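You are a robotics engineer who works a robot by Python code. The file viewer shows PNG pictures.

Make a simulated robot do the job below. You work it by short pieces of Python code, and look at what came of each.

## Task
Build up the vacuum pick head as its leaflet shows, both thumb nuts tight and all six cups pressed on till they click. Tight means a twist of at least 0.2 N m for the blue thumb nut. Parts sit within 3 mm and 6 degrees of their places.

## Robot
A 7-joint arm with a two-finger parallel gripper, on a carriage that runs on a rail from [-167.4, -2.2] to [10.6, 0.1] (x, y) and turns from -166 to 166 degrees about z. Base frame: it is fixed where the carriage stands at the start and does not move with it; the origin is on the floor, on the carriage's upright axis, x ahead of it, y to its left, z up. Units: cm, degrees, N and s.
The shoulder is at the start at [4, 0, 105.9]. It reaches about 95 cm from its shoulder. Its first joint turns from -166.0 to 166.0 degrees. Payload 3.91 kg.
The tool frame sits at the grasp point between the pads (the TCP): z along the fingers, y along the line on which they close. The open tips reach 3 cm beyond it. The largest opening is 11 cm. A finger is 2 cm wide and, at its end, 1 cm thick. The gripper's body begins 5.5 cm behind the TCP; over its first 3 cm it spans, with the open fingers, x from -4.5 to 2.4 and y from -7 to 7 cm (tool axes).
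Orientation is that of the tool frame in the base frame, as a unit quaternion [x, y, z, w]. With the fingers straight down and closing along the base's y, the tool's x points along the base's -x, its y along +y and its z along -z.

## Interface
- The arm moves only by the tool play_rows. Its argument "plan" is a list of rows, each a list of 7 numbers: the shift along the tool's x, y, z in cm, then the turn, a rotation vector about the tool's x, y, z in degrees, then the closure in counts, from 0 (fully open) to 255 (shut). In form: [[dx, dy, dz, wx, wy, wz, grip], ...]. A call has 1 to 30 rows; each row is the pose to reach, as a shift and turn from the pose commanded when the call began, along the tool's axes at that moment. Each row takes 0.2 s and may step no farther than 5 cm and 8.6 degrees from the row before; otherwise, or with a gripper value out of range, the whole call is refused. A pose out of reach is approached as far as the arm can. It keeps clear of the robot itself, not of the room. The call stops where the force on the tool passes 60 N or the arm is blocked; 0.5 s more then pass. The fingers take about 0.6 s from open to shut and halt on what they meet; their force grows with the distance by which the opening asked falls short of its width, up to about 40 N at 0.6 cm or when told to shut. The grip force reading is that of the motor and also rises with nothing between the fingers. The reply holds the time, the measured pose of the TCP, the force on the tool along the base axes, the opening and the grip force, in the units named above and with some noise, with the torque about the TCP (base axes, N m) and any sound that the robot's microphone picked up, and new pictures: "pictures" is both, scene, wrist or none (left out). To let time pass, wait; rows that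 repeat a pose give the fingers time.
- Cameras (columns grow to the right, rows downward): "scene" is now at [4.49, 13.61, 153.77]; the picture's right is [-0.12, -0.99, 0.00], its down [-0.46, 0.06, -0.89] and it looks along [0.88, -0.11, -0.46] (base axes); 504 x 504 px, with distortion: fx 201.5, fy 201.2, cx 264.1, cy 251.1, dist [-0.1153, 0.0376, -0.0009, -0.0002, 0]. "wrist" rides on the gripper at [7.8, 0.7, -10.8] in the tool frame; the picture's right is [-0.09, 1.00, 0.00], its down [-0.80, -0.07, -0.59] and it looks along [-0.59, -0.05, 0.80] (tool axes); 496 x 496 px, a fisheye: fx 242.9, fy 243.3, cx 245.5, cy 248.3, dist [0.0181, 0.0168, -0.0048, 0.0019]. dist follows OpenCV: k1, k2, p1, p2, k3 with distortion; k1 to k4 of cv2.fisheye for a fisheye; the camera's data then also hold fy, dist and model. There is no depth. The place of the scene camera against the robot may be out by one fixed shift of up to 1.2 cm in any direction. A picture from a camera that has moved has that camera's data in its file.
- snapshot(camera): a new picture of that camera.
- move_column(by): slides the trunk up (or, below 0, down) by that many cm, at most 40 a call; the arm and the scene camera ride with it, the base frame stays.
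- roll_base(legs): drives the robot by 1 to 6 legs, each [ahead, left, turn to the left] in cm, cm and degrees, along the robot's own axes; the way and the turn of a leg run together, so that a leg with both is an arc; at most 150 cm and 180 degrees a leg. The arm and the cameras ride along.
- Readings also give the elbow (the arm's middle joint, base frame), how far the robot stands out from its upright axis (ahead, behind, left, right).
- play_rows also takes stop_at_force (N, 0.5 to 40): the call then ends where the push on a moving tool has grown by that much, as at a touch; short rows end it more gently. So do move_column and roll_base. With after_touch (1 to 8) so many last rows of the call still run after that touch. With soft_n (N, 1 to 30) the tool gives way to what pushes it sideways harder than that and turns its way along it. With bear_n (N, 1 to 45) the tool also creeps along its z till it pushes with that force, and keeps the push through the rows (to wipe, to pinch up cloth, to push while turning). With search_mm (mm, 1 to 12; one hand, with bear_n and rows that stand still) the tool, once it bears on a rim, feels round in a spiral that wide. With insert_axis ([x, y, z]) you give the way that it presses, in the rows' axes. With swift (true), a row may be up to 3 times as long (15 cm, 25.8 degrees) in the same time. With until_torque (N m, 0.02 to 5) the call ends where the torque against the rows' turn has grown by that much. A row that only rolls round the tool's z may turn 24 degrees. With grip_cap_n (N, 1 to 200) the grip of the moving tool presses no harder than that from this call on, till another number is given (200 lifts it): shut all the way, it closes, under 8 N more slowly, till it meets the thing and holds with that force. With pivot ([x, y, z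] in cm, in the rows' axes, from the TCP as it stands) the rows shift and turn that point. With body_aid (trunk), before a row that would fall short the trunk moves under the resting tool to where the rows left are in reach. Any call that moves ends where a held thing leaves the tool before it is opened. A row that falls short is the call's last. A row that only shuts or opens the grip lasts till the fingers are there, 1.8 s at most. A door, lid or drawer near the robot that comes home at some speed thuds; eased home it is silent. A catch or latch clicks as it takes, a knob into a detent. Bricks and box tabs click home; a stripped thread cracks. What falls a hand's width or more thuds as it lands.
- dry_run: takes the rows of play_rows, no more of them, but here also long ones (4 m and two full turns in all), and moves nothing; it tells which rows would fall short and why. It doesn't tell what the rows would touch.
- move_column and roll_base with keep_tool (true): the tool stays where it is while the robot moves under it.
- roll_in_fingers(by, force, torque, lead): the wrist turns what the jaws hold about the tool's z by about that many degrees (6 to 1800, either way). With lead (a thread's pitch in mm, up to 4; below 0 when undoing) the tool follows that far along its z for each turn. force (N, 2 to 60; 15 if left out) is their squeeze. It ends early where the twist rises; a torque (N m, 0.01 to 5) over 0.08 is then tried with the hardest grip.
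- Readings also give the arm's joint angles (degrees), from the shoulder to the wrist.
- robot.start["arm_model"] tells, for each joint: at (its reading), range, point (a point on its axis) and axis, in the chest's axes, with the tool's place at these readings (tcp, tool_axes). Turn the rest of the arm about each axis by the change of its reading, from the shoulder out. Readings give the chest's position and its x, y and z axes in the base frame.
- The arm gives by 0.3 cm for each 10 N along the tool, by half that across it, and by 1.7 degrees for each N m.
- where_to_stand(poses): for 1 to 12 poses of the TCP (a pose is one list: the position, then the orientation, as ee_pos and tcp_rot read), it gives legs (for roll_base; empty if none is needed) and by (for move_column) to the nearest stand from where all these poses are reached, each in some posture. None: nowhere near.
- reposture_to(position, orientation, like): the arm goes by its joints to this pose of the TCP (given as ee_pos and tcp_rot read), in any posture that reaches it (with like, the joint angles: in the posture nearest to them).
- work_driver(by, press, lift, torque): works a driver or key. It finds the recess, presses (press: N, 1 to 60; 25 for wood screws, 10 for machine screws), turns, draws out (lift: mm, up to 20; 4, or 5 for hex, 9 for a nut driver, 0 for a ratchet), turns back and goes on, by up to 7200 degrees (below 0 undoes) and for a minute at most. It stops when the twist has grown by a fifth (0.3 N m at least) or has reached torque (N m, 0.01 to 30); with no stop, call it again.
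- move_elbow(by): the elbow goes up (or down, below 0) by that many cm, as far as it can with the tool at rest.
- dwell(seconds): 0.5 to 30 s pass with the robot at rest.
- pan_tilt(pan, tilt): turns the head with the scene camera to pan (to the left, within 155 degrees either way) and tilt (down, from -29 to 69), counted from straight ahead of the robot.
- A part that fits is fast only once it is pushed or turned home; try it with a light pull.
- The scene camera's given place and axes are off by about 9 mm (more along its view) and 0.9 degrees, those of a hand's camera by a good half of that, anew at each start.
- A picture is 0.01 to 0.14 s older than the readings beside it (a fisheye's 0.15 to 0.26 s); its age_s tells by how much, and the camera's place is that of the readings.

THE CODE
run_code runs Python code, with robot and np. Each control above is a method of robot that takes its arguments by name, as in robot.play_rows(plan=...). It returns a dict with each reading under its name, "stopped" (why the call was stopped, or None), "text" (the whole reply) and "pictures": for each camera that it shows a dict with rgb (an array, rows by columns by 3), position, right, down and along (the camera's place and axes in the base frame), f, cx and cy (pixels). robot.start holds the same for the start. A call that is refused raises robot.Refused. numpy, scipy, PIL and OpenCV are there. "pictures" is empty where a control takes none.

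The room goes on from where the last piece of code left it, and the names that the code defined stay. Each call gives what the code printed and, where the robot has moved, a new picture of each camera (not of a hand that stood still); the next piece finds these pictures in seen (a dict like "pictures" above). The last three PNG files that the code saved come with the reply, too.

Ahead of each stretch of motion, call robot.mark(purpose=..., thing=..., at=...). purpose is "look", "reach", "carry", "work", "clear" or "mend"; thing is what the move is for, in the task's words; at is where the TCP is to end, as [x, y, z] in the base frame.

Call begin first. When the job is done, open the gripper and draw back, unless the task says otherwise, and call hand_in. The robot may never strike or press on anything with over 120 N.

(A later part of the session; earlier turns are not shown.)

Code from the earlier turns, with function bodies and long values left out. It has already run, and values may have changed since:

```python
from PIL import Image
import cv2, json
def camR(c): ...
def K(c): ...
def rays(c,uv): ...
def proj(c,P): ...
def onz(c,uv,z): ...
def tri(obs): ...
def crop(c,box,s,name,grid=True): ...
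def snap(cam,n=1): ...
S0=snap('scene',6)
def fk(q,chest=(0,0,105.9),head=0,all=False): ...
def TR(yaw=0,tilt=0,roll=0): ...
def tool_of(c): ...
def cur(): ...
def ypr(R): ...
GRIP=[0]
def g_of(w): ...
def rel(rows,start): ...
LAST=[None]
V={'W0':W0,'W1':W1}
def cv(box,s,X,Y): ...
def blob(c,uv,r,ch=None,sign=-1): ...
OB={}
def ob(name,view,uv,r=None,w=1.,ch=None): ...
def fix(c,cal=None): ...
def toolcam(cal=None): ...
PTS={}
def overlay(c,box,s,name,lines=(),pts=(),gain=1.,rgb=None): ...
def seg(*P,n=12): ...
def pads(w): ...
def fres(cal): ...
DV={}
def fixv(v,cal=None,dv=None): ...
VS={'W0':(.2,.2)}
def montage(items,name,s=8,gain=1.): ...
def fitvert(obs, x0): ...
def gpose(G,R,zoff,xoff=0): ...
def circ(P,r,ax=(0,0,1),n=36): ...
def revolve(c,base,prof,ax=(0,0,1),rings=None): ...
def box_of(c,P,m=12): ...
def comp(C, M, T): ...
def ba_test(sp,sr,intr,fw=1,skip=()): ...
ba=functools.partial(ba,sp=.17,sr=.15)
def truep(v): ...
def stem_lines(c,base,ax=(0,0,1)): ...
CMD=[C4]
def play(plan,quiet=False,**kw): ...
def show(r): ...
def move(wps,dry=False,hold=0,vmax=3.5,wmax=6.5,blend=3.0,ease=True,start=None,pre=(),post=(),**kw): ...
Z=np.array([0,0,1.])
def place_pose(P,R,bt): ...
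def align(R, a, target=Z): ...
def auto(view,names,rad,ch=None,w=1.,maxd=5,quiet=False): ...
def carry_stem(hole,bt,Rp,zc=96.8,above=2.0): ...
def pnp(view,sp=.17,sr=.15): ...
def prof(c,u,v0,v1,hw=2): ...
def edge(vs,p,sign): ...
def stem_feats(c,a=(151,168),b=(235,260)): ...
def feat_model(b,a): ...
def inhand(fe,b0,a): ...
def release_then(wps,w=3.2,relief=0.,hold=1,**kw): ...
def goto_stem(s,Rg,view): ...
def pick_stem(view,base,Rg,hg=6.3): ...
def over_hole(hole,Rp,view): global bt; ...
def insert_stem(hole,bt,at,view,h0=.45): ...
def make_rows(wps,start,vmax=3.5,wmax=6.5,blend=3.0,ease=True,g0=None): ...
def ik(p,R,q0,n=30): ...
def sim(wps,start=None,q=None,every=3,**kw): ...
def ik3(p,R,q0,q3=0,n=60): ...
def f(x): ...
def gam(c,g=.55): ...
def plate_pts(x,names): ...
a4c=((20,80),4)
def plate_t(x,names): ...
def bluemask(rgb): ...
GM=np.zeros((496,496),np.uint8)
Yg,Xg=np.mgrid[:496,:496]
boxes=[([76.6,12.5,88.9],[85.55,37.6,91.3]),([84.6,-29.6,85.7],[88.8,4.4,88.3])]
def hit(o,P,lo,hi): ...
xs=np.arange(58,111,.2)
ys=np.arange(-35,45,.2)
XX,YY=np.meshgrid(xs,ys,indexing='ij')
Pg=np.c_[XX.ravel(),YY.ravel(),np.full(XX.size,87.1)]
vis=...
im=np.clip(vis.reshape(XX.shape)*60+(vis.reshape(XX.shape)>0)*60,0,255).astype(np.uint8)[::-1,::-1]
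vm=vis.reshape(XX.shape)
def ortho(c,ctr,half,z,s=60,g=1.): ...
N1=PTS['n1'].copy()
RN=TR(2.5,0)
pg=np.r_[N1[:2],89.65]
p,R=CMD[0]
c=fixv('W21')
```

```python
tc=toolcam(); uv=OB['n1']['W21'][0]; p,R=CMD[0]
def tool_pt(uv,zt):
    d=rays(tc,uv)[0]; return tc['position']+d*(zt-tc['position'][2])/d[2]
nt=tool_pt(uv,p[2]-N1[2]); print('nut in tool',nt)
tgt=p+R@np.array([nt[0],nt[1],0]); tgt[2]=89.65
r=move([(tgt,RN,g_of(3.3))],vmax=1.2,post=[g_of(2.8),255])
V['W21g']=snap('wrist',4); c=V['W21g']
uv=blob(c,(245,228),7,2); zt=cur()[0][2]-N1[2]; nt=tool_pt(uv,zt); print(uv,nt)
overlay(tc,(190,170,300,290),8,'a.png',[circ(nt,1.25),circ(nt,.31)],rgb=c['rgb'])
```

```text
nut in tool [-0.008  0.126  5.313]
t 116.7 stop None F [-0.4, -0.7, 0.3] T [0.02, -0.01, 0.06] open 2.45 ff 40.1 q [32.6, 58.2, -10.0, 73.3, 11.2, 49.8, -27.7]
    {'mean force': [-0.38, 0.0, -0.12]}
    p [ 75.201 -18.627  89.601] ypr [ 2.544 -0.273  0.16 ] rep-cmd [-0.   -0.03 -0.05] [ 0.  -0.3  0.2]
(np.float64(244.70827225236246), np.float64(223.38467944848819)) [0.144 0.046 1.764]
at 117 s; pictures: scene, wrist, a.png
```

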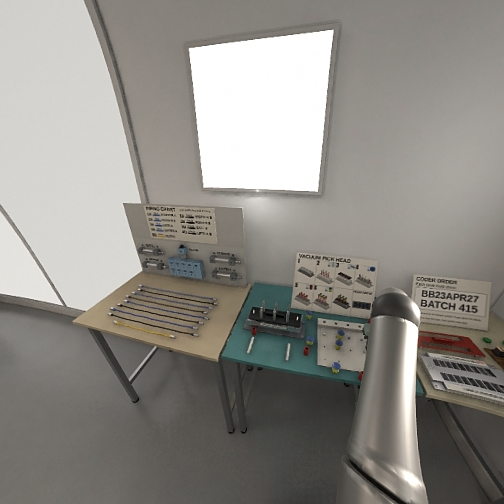

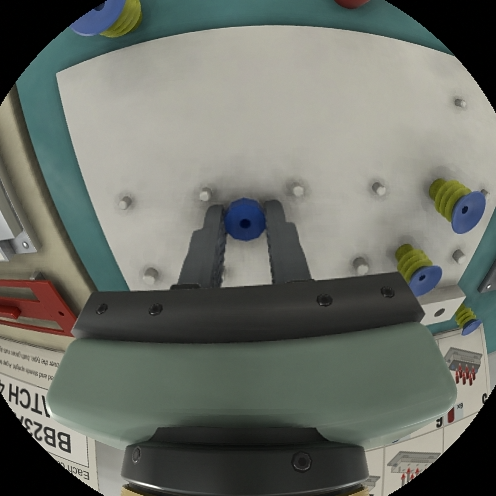

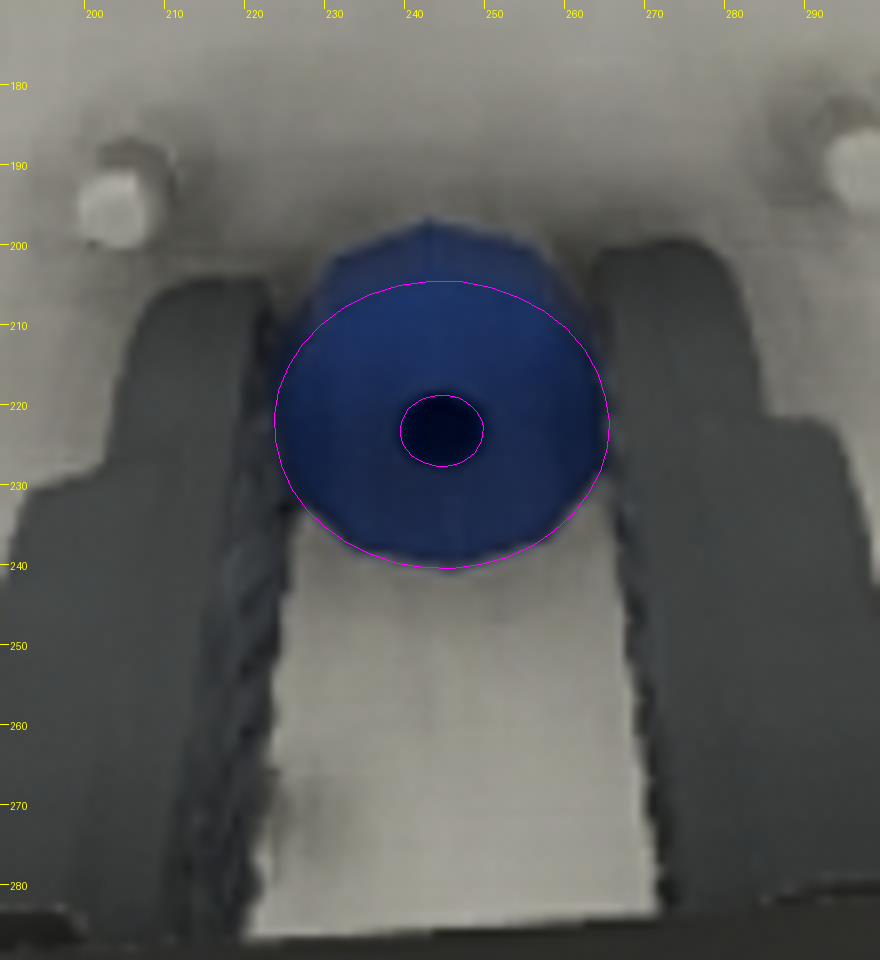

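```python
for v in('W20','W21g','W18g'): VS[v]=(.05,.06)
for v in('W19','W21'): VS[v]=(.07,.07)
auto('W20',['k4','k5'],.58); auto('W20',['r1','r2'],.65,0); auto('W20',['c2'],.25,2)
auto('W21g',['c3','c4'],.25,2); auto('W21g',['k5'],.58); auto('W21',['c3'],.25,2); auto('W18g',['r2'],.6,0)
ob('stL','W20',cv(*a4c,1532,549)); ob('trayA','W21g',(56.3,72.3),None,.4); ob('trayA','W21',(88,74.5),None,.4)
auto('W15i',['r1'],.65,0); auto('W13',['r1'],.65,0); auto('W15',['r1'],.65,0);auto('W15',['c2'],.25,2);auto('W15i',['c2'],.25,2);auto('W15i',['h1'],.62); auto('W11',['c2','c1'],.25,2)
VS['W15i']=(.05,.06);VS['W15']=(.1,.08)
ba(verbose=['stL','stR','h1','h6','n1','r1','r2','c2','c4'])
for v in DV: print(v,np.round(DV[v],2))
```

```text
k4 [-0.5 -1.5] | k5 [-0.5 -1.7] | 
r1 [ 0.2 -2.3] | r2 [ 0.4 -2.4] | 
c2 [-0.1 -2.3] | 
c3 [ 0.  -2.5] | c4 [-0.9 -2.7] | 
k5 [ 0.3 -2. ] | 
c3 [ 0.2 -1.9] | 
r2 [ 0.8 -0.9] | 
r1 [-0.1 -0.6] | 
r1 [0.1 0.1] | 
r1 [-0.  -0.9] | 
c2 [ 0.9 -1.7] | 
c2 [-0.9 -0.3] | 
h1 [-0.4 -0.5] | 
c2 [-0.2  0.1] | c1 [-0.1 -0.2] | 
CAL [-0.139  0.078  0.096  0.04  -0.362  0.321] sd [0.023 0.017 0.033 0.042 0.079 0.034] rms 0.15884283202806102
fres [ 0.  -0.7  0.4  0.2  0.1 -0.1 -0.3 -0.2  0.6 -0.5 -0.7  0.3 -0.1  0. ]
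n1 [ 75.153 -18.716  87.847] sd [0.04 0.03 0.05] {'W2': [-0.1, 0.1], 'W1': [0.1, -0.0], 'W1b': [0.1, 0.1], 'W4': [0.2, -0.1], 'W12': [-0.1, 0.1], 'W16': [-0.0, -0.1], 'W14': [0.0, -0.1], 'W21': [-0.1, 0.1]}
c4 [73.311 -4.188 89.624] sd [0.03 0.03 0.04] {'W2': [-0.4, 0.1], 'W1': [0.1, -0.4], 'W4': [-0.1, -0.1], 'W5': [-0.0, 0.0], 'W12': [-0.1, -0.0], 'W19': [0.5, -0.3], 'W21': [0.1, 0.1], 'W21g': [0.0, 0.0]}
c2 [73.543  7.933 89.045] sd [0.03 0.03 0.04] {'W2': [-0.2, -0.3], 'W1': [0.3, -0.0], 'W4': [0.0, 0.0], 'W5': [-0.0, 0.0], 'W19': [0.0, -0.0], 'W20': [-0.1, 0.1], 'W15': [-0.1, 0.1], 'W15i': [0.2, -0.1], 'W11': [0.0, -0.1]}
h1 [78.584 19.003 91.349] sd [0.03 0.02 0.04] {'W2': [-0.0, -0.1], 'W0': [-0.0, -0.0], 'W4': [0.0, 0.0], 'W5': [-0.0, 0.0], 'W6': [-0.0, -0.1], 'W7': [0.0, -0.0], 'W9i': [-0.1, -0.1], 'W5g': [-0.4, 0.1], 'W11': [0.1, -0.1], 'W11i': [0.3, -0.1], 'W13': [-0.1, 0.1], 'W15i': [-0.1, 0.1]}
h6 [83.236 31.068 91.37 ] sd [0.07 0.04 0.08] {'W2': [-0.1, 0.1], 'W0': [0.1, -0.0], 'W6': [-0.0, -0.0]}
r2 [68.366  9.177 89.237] sd [0.03 0.03 0.04] {'W4': [0.1, -0.1], 'W2': [0.1, 0.1], 'W12': [-0.1, -0.1], 'W19': [-0.1, 0.1], 'W20': [0.1, 0.0], 'W18g': [-0.1, 0.0]}
stR [81.049 14.648 94.052] sd [0.04 0.04 0.04] {'W4': [-0.0, -0.2], 'W2': [0.1, -0.5], 'W6': [0.0, 0.1], 'W5': [0.1, 0.1]}
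stL [80.806 35.491 94.025] sd [0.08 0.07 0.11] {'W6': [0.0, 0.0], 'W2': [-0.2, 0.3], 'W20': [0.0, -0.0]}
r1 [73.776 33.528 89.212] sd [0.04 0.04 0.08] {'W6': [0.0, -0.1], 'W2': [-0.3, 0.2], 'W0': [0.1, 0.3], 'W19': [0.0, 0.2], 'W20': [-0.0, -0.0], 'W15i': [0.0, 0.1], 'W13': [-0.0, -0.1], 'W15': [0.0, -0.1]}
W0 [ 0.02 -0.03  0.02 -0.01 -0.04 -0.02]
W1 [-0.01  0.05  0.06 -0.02 -0.    0.19]
W1b [ 0.    0.02  0.09  0.01 -0.01  0.05]
W2 [-0.17 -0.    0.16 -0.04  0.13  0.09]
W3 [-0.04  0.   -0.17  0.05  0.05  0.  ]
W4 [ 0.09  0.04  0.13  0.16 -0.14 -0.03]
W5 [ 0.04 -0.11 -0.01  0.01  0.03  0.  ]
W6 [-0.02 -0.06  0.06  0.01  0.06 -0.04]
W7 [-0.03 -0.01 -0.02 -0.01  0.02  0.01]
W8 [-0.14  0.03 -0.01 -0.06  0.04 -0.12]
W9 [ 0.09 -0.19  0.38 -0.03 -0.04 -0.06]
W9i [ 0.01  0.    0.02 -0.   -0.02 -0.  ]
W5g [ 0.01 -0.04 -0.   -0.03 -0.   -0.03]
W10 [ 0.03  0.1   0.18  0.01 -0.02  0.  ]
W10g [-0.06 -0.   -0.06  0.    0.04  0.01]
W11 [-0.02  0.04  0.01  0.01  0.   -0.01]
W11i [-0.04  0.04 -0.03  0.01  0.03  0.02]
W12 [-0.08  0.5   0.19 -0.02 -0.04 -0.01]
W13 [-0.01 -0.1   0.14 -0.03 -0.01 -0.  ]
W14 [-0.    0.01 -0.02 -0.01  0.01  0.03]
W14g [ 0.    0.02 -0.02  0.03  0.01  0.  ]
W16 [ 0.05 -0.02  0.06  0.   -0.02 -0.02]
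W19 [ 0.15  0.07 -0.09  0.08 -0.04 -0.02]
W15 [ 0.01 -0.04  0.15 -0.03 -0.01  0.02]
W15i [ 0.03  0.02 -0.01  0.03 -0.01 -0.  ]
W18g [-0.01 -0.02  0.02 -0.01 -0.   -0.01]
W20 [ 0.11 -0.02  0.03 -0.03 -0.04  0.05]
W21 [ 0.05 -0.05  0.09 -0.   -0.01 -0.05]
W21g [ 0.08 -0.04  0.09 -0.01 -0.02 -0.02]
at 117 s; pictures: none, as the robot has not moved
```

```python
tc=toolcam()
for uv in [(150,211.5),(136,233),(124,238),(110,262),(95,285),(88,286.5)]:
    d=rays(tc,uv)[0]; print(uv,tc['position']+d*(1-tc['position'][0])/d[0])
uv=blob(V['W21g'],(245,224),7,2); nt=tool_pt(uv,1.8); print(nt)
NB=np.array([nt[0],0.01,3.22])
SR=PTS['stR'].copy(); RS=TR(150,0); pp=place_pose(SR+Z*1.5,RS,NB); p0,R_=CMD[0]
robot.mark(purpose='carry',thing='blue thumb nut',at=list(place_pose(SR,RS,NB)))
wp=[(p0+Z*5,TR(10,0)),([78,-4,102],TR(80,0)),(pp+[0,-1,4],TR(145,0)),(pp,RS)]
move(wp,dry=True,wmax=8); 
r=move(wp,wmax=8,hold=2)
V['W22']=snap('wrist',6); VS['W22']=(.07,.07)
crop(gam(V['W22'],.7),(0,0,496,300),3,'a.png')
```

```text
(150, 211.5) [ 1.    -6.253  3.017]
(136, 233) [ 1.    -6.254  0.405]
(124, 238) [ 1.    -6.908 -0.007]
(110, 262) [ 1.    -6.809 -2.182]
(95, 285) [ 1.    -6.887 -3.855]
(88, 286.5) [ 1.    -7.28  -3.949]
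[0.117 0.038 1.8  ]
23 rows: every row is in reach
t 121.8 stop None F [0.3, -0.6, -0.4] T [-0.02, -0.01, -0.02] open 2.45 ff 39.9 q [18.7, 57.7, 20.6, 60.5, -19.0, 64.7, -128.7]
    {'mean force': [-0.31, -0.09, -0.15]}
    p [81.06  14.796 98.591] ypr [149.699  -0.     -0.087] rep-cmd [ 0.11  0.08 -0.18] [-0.3 -0.  -0.1]
at 122 s; pictures: scene, wrist, a.png
```

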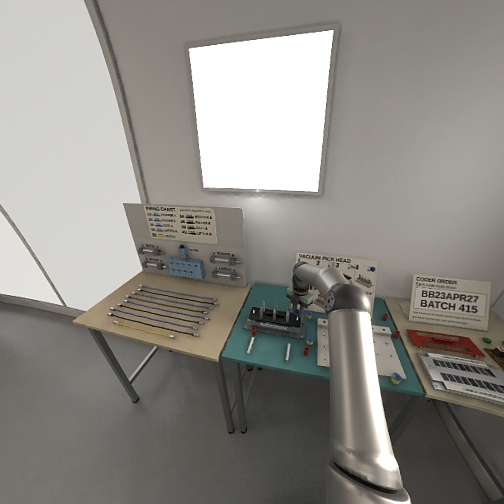

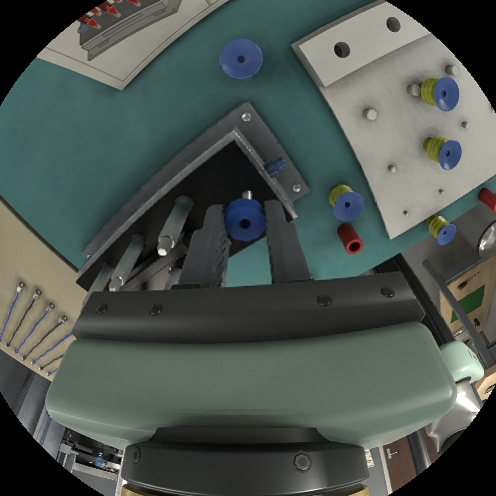

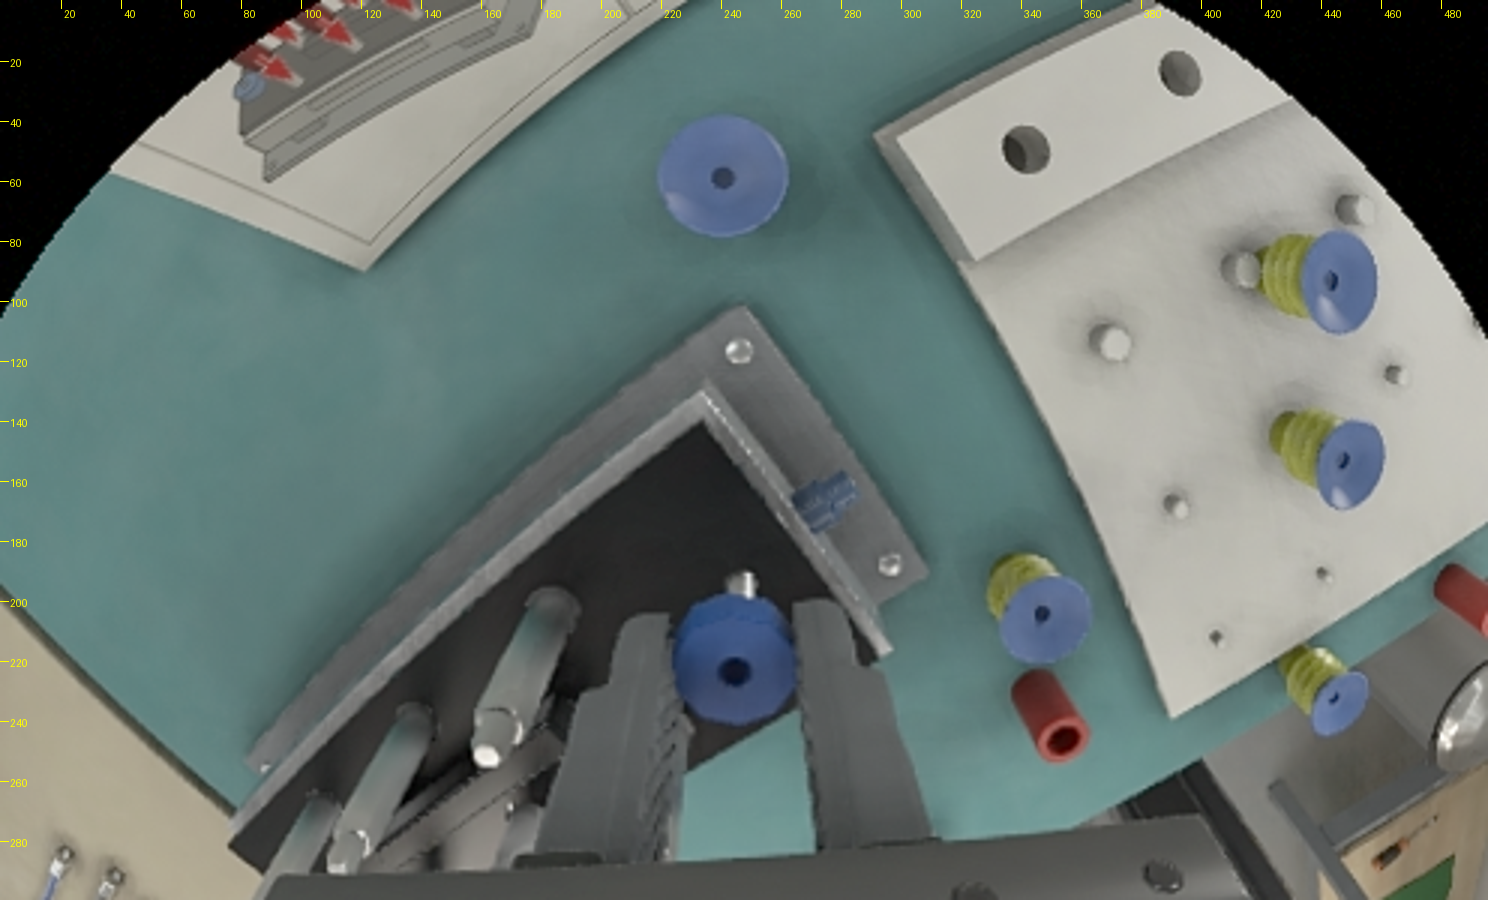

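```python
auto('W22',['k4','k5'],.6,maxd=7); auto('W22',['r2'],.6,0,maxd=7); auto('W22',['c1','c2','c3','c4','c5'],.28,2,maxd=7)
ob('mA','W22',cv((0,0),3,892,652),None,.3)
pnp('W22',.15,.1); print(truep('W22')[0],ypr(truep('W22')[1]),CMD[0][0])
c=fixv('W22'); pt,Rt=truep('W22'); print('nut bottom rel stud',pt+Rt@NB-SR)
L=[circ(np.r_[SR[:2],92.2],.25),circ(np.r_[SR[:2],92.2],.42),(circ(SR,.25),(0,255,0)),(circ(pt+Rt@np.r_[NB[:2],1.8],.31),(255,255,0))]+[circ(PTS[h]+Z*7.3,.3) for h in('h4','h5')]+[circ(np.r_[PTS[h][:2],92.2],.73) for h in('h4','h5')]
overlay(c,(140,170,290,270),10,'a.png',L,rgb=gam(V['W22'],.6))
```

```text
k4 [-0.1  2.1] | k5 [-0.2  2.1] | 
r2 [-0.3  0.5] | 
c1 [0.1 2.4] | c2 [-0.4  0.8] | c3 [0.1 2.1] | c4 [-0.1  1.7] | c5 [-0.5  0.5] | 
pnp [ 0.182 -0.15   0.064  0.179  0.065 -0.043] res [ 0.  -0.2 -0.4 -0.2 -0.4 -0.3  0.1  0.4 -0.   0.3  0.2 -0.  -0.1  0.3  0.  -0.3  0.2 -0. ] true-cmd [ 0.281 -0.031 -0.096]
[81.233 14.684 98.676] [149.656   0.146  -0.209] [80.953 14.715 98.772]
nut bottom rel stud [ 0.279 -0.017  1.403]
at 122 s; pictures: a.png
```

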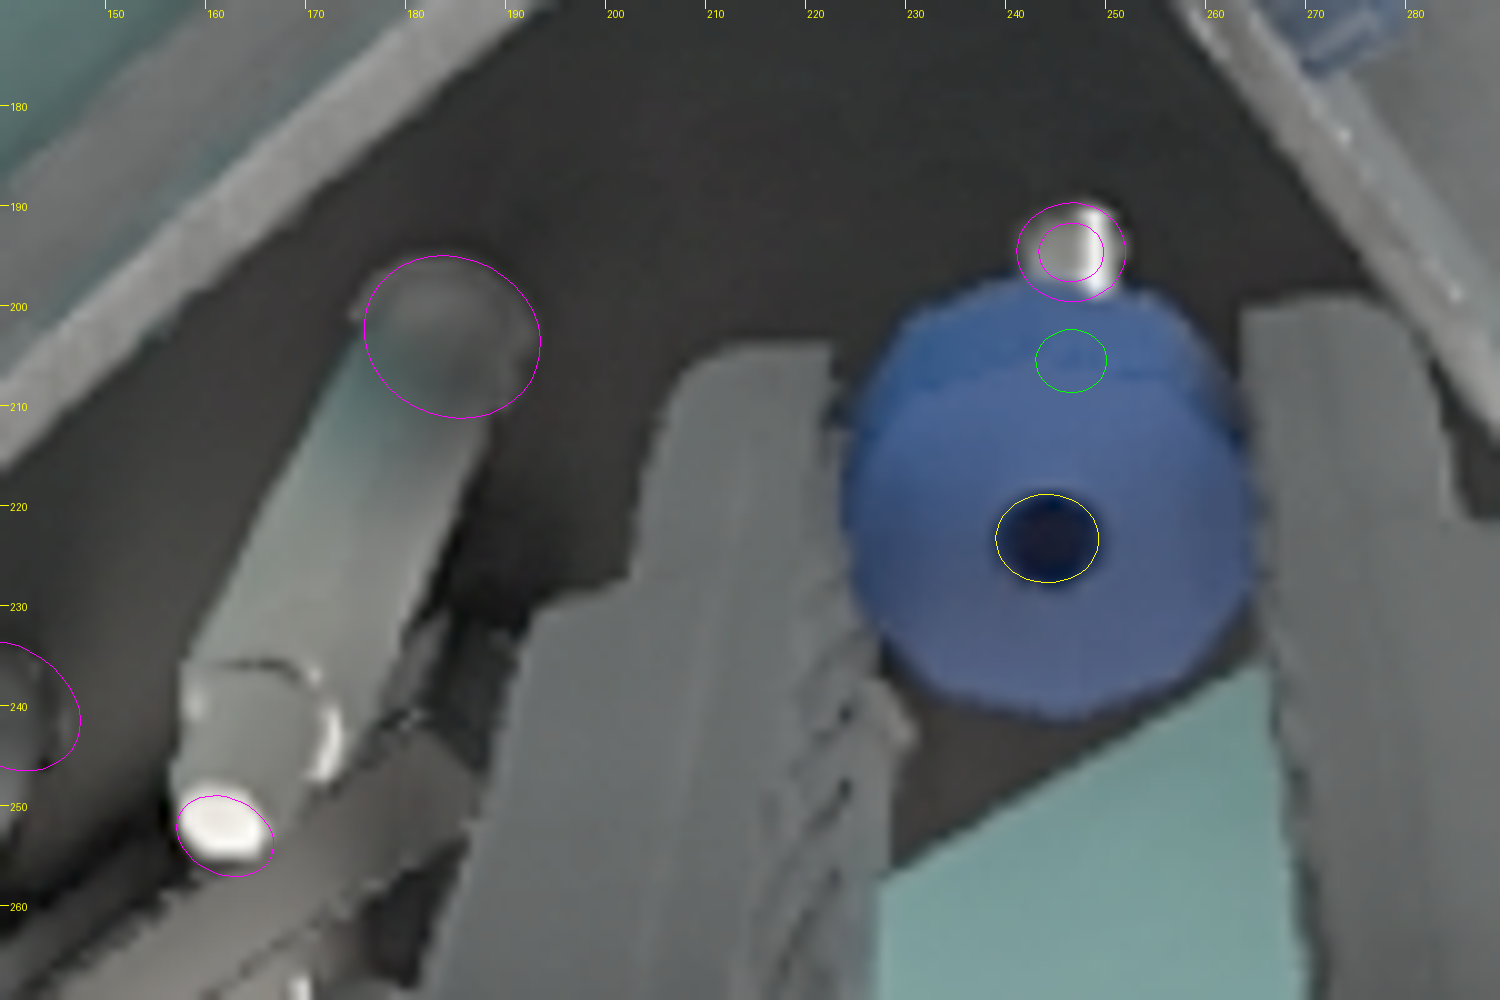

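```python
p,R=CMD[0]; d=np.array([-.2,0.01,0])
r=move([(p+d-Z*.6,R),(p+d-Z*3.0,R)],vmax=.35,blend=.1,stop_at_force=4)
print('nut bottom z',cur()[0][2]-3.22)
V['W23']=snap('wrist',4); crop(gam(V['W23'],.6),(180,170,310,270),8,'a.png')
```

```text
t 124.5 stop stopped in row 11: the force on the tool changed by as much as was asked; the commanded pose now lies on the row's line, as far along as the tool got F [0.0, 0.6, 0.6] T [-0.04, -0.02, 0.0] open 2.44 ff 39.5 q [18.7, 59.3, 20.2, 61.9, -19.5, 61.8, -128.3]
    {'stopped in row 11': "the force on the tool changed by as much as was asked; the commanded pose now lies on the row's line, as far along as the tool got"}
    p [80.808 14.757 95.997] ypr [149.747   0.035  -0.163] rep-cmd [0.06 0.03 0.22] [-0.3  0.  -0.2]
nut bottom z 92.77686799131487
at 125 s; pictures: scene, wrist, a.png
```

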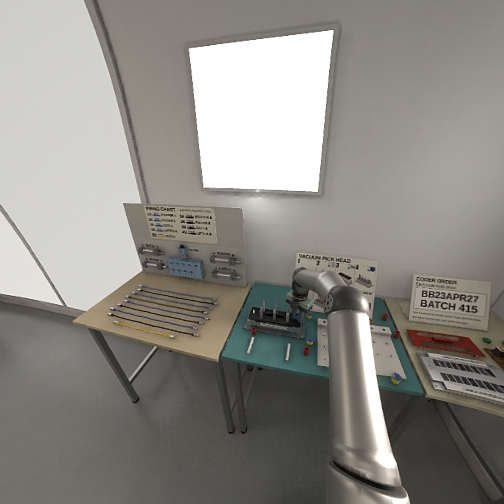

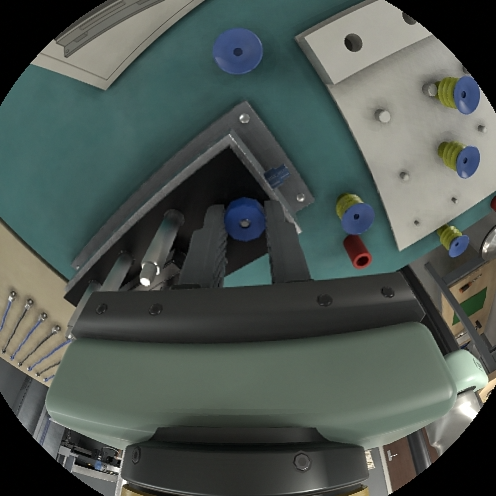

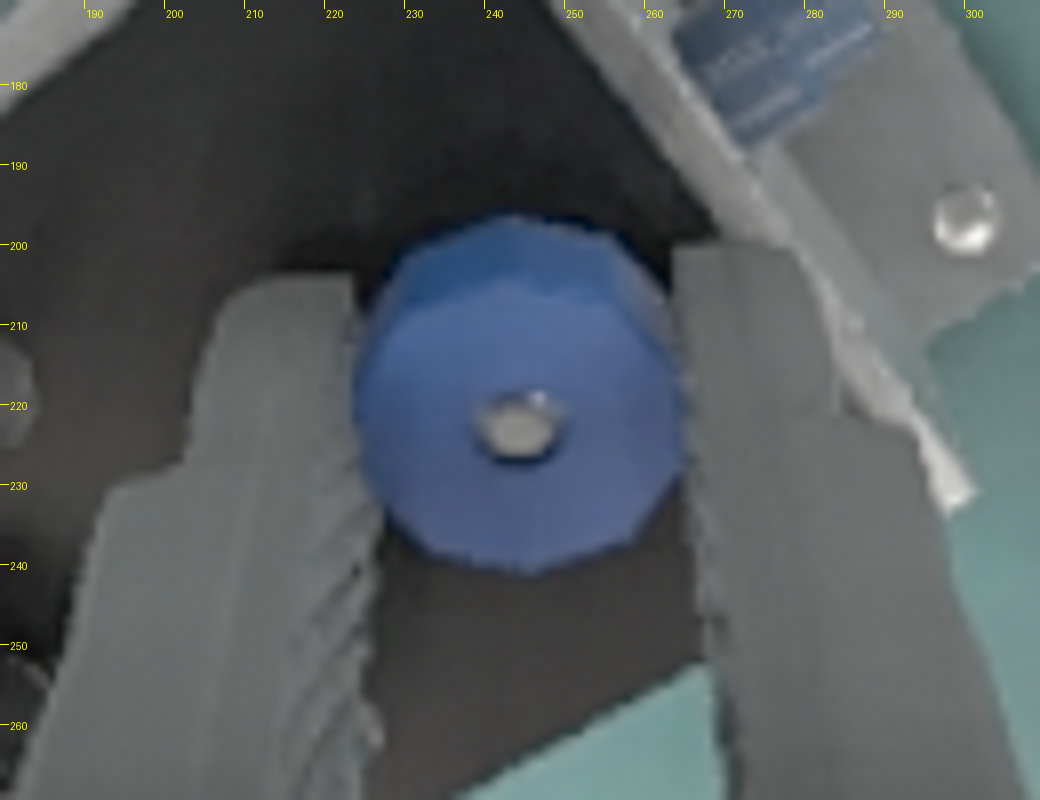

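```python
robot.mark(purpose='work',thing='blue thumb nut',at=list(cur()[0]-Z*.5))
z0=cur()[0][2]
ang=[8,24,44,66,88,110,132,154,176,198,220,242,260,270]
plan=[[0,0,0,0,0,a,255] for a in ang]
try:
    r=play(plan,bear_n=4,until_torque=.15,pivot=[.08,0,0]); print(r['text'])
except robot.Refused as e: print('refused',e)
print('dz',cur()[0][2]-z0)
V['W24']=snap('wrist',4); crop(gam(V['W24'],.6),(180,170,310,270),8,'a.png')
```

```text
t 127.9 stop None F [1.6, 0.3, 4.0] T [-0.04, -0.02, 0.03] open 2.44 ff 39.7 q [-7.0, 61.9, -32.9, 62.0, 32.0, 64.2, 114.7]
    p [80.773 14.511 95.841] ypr [-119.831    0.024    0.216] rep-cmd [-0.03 -0.25 -0.16] [0.4 0.2 0.3]
time_s: 127.9
ee_pos: [80.81, 14.52, 95.87]
tcp_rot: [0.865, 0.501, 0.0, 0.001]
wrist_force: [1.6, 0.3, 4.0]
ft_torque: [-0.04, -0.02, 0.03]
opening: 2.44
finger_force: 39.7
joint angles: [-7.0, 61.9, -32.9, 62.0, 32.0, 64.2, 114.7]
elbow: [46.89, 15.77, 129.04]
joints allow a turn about the tool's z of: [60.0, -320.0]
trunk travel left (down, up): [-58.4, 0.6]
robot x, y, heading: [11.04, 0.35, 19.8]
stands out: [79.5, 192.2, 76.7, 20.9]
chest position: [11.01, 0.2, 114.04]
chest axes: [[0.9399, 0.3416, 0.0], [-0.3416, 0.9399, 0.0001], [0.0, -0.0001, 1.0]]
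head pan, tilt: [-7.0, 27.6]
dz -0.1562966569130282
at 128 s; pictures: scene, wrist, a.png
```

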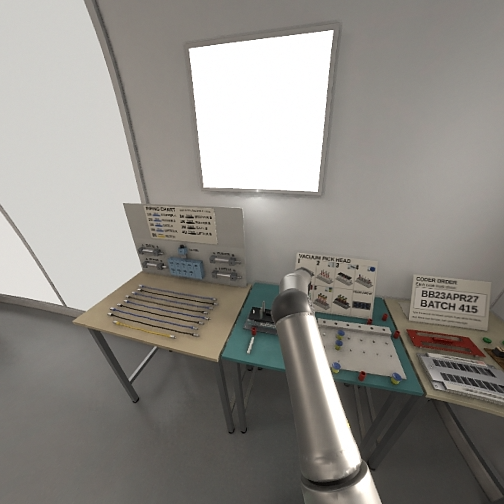

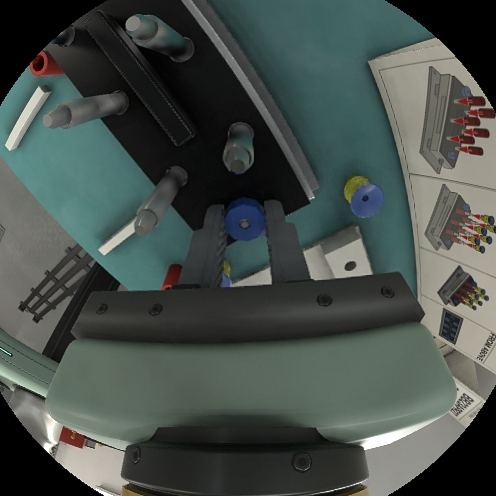

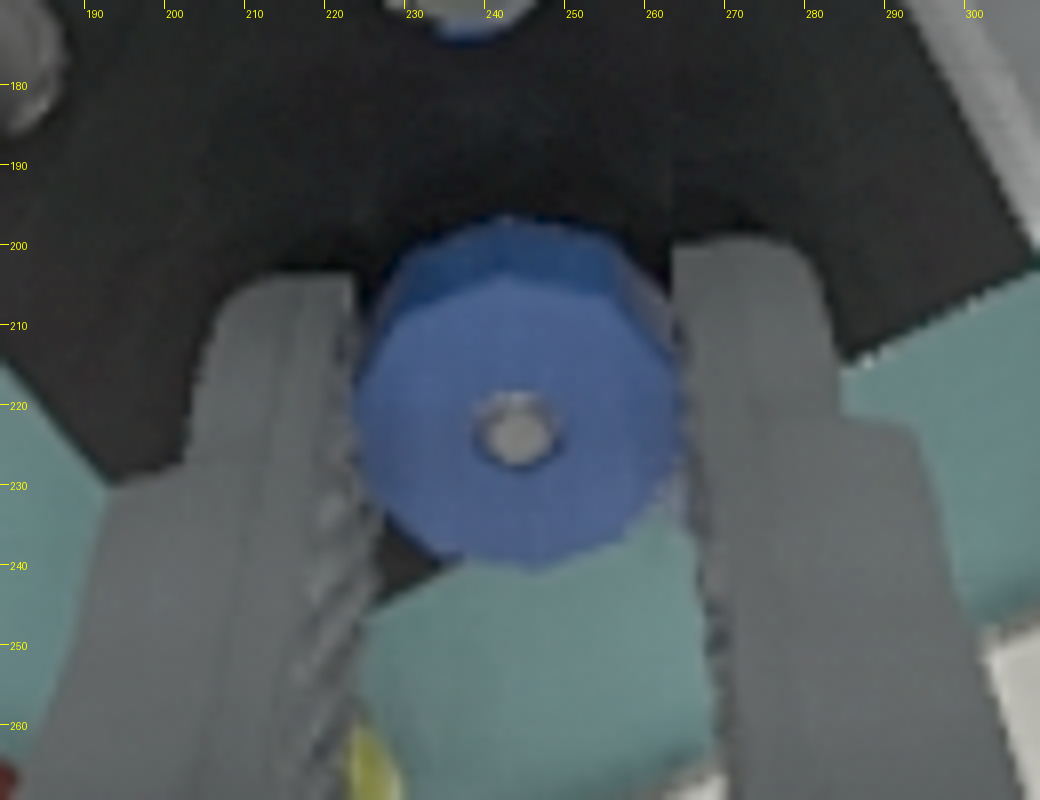

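```python
g=g_of(3.4)
plan=[[0,0,-.1,0,0,0,g]]+[[.08*k,0,-.1,0,0,-a,g] for k,a in zip(np.linspace(.2,1,7),[10,32,55,78,101,122,134])]
r=play(plan,quiet=True); print(cur()[0],ypr(cur()[1]),r['joint angles'])
z0=cur()[0][2]
r=robot.roll_in_fingers(by=1800,force=15,torque=0.3,lead=1.0); print(r['text']); CMD[0]=cur(); print(CMD[0][0],ypr(CMD[0][1]),'dz',CMD[0][0][2]-z0); LAST[0]=r; GRIP[0]=g_of(r['opening'])
V['W25']=snap('wrist',4); crop(gam(V['W25'],.6),(180,170,310,270),8,'a.png')
```

```text
[80.644 14.792 95.676] [14.017 -0.107 -0.009] [5.9, 58.0, -5.5, 62.1, 5.3, 60.2, -5.4]
time_s: 190.8
ee_pos: [80.94, 14.63, 95.49]
tcp_rot: [0.993, 0.117, 0.004, -0.004]
wrist_force: [0.7, -1.1, 0.0]
mean force: [-0.06, -0.15, 0.08]
ft_torque: [0.0, 0.03, -0.01]
opening: 3.84
finger_force: 0.1
joint angles: [-7.8, 62.6, -34.7, 62.0, 34.7, 64.3, 160.1]
elbow: [46.86, 15.91, 128.61]
trunk travel left (down, up): [-58.4, 0.6]
robot x, y, heading: [11.04, 0.35, 19.8]
stands out: [80.8, 192.2, 76.7, 20.9]
chest position: [11.01, 0.21, 114.04]
chest axes: [[0.9398, 0.3416, 0.0], [-0.3416, 0.9398, 0.0], [0.0, 0.0, 1.0]]
head pan, tilt: [-7.0, 27.6]
fingers rolled: 1080.0
strokes: 7
[80.974 14.659 95.686] [-166.46    -0.512   -0.385] dz 0.010693183900556846
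at 191 s; pictures: scene, wrist, a.png
```

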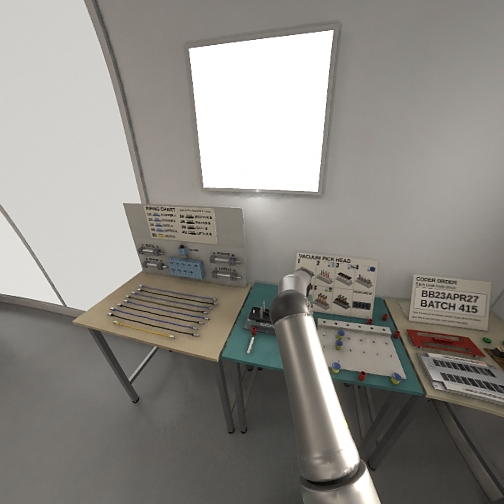

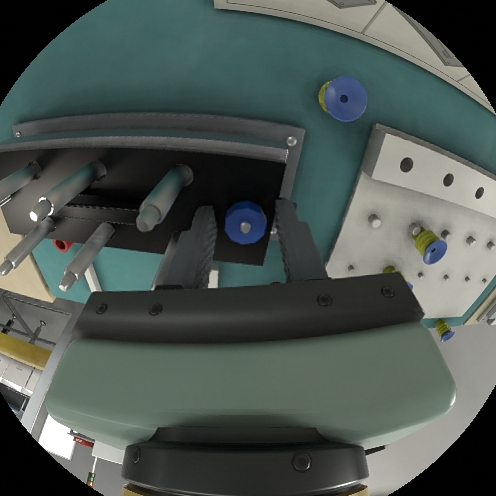

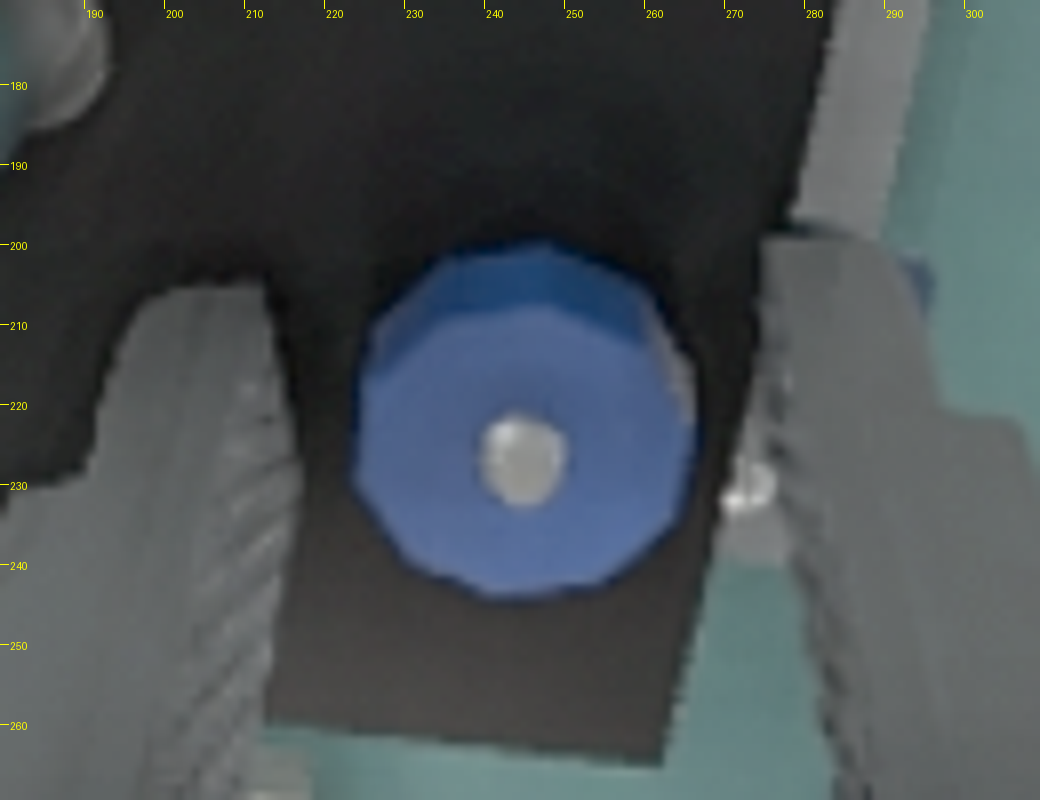

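```python
z0=cur()[0][2]
r=robot.roll_in_fingers(by=1080,force=15,torque=0.3,lead=1.0); print(r['text']); CMD[0]=cur(); print(CMD[0][0],ypr(CMD[0][1]),'dz',CMD[0][0][2]-z0); LAST[0]=r; GRIP[0]=g_of(r['opening'])
V['W26']=snap('wrist',4); crop(gam(V['W26'],.6),(180,170,310,270),8,'a.png')
```

```text
time_s: 261.1
ee_pos: [80.88, 14.66, 95.49]
tcp_rot: [0.993, 0.116, 0.007, 0.001]
wrist_force: [0.0, 0.2, 1.1]
mean force: [0.07, -0.03, 0.2]
ft_torque: [-0.01, 0.0, 0.0]
opening: 3.7
finger_force: 0.1
joint angles: [-8.1, 62.5, -34.8, 62.4, 34.0, 63.6, 160.7]
elbow: [46.55, 16.04, 128.54]
trunk travel left (down, up): [-58.4, 0.6]
robot x, y, heading: [11.04, 0.35, 19.8]
stands out: [80.8, 192.2, 76.7, 20.9]
chest position: [11.01, 0.21, 114.04]
chest axes: [[0.9398, 0.3416, 0.0], [-0.3416, 0.9398, 0.0], [0.0, 0.0, 1.0]]
head pan, tilt: [-7.0, 27.6]
fingers rolled: 1080.0
strokes: 7
[81.034 14.738 95.417] [-166.657   -0.745    0.305] dz -0.2697623119678525
at 261 s; pictures: scene, wrist, a.png
```

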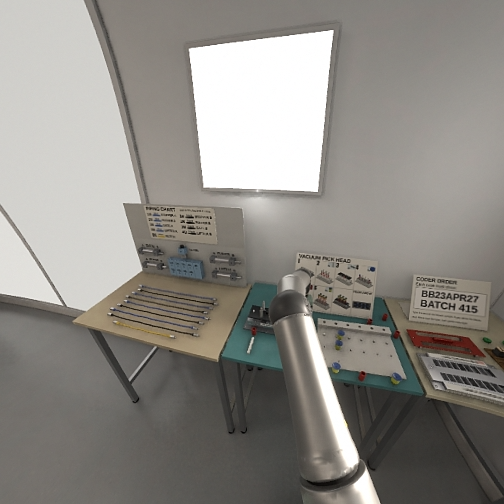

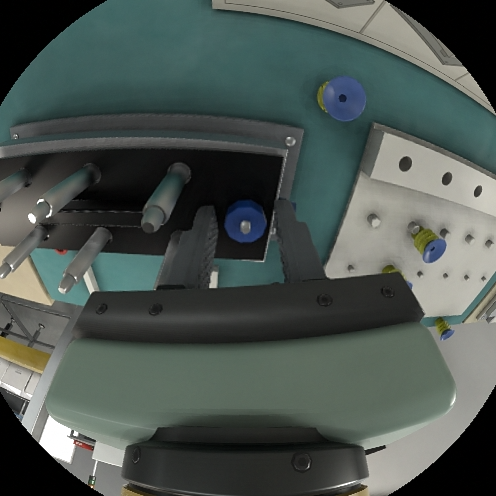

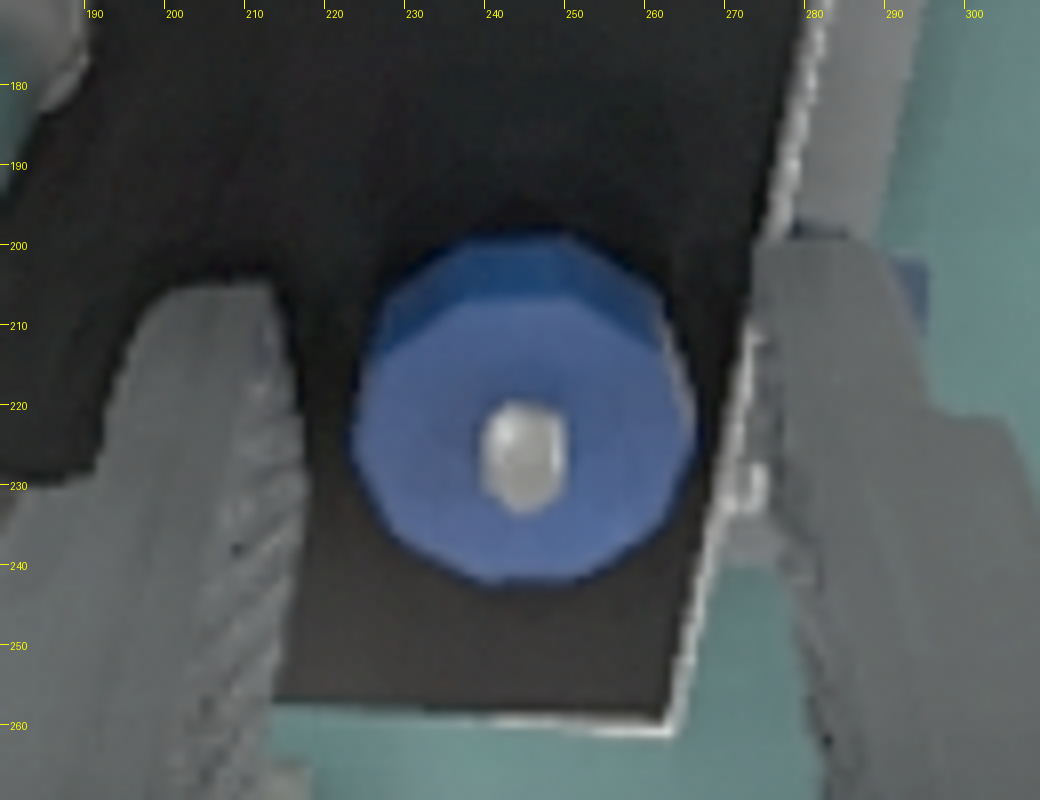

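```python
Image.fromarray(np.vstack([gam(V[v],.55)[100:290,0:330] for v in('W25','W26')]).astype(np.uint8)).resize((330*4,380*4),Image.BICUBIC).save('a.png')
S3=snap('scene',8); crop(gam(S3,.7),(225,290,325,360),12,'b.png')
```

```text
at 261 s; pictures: a.png, b.png
```

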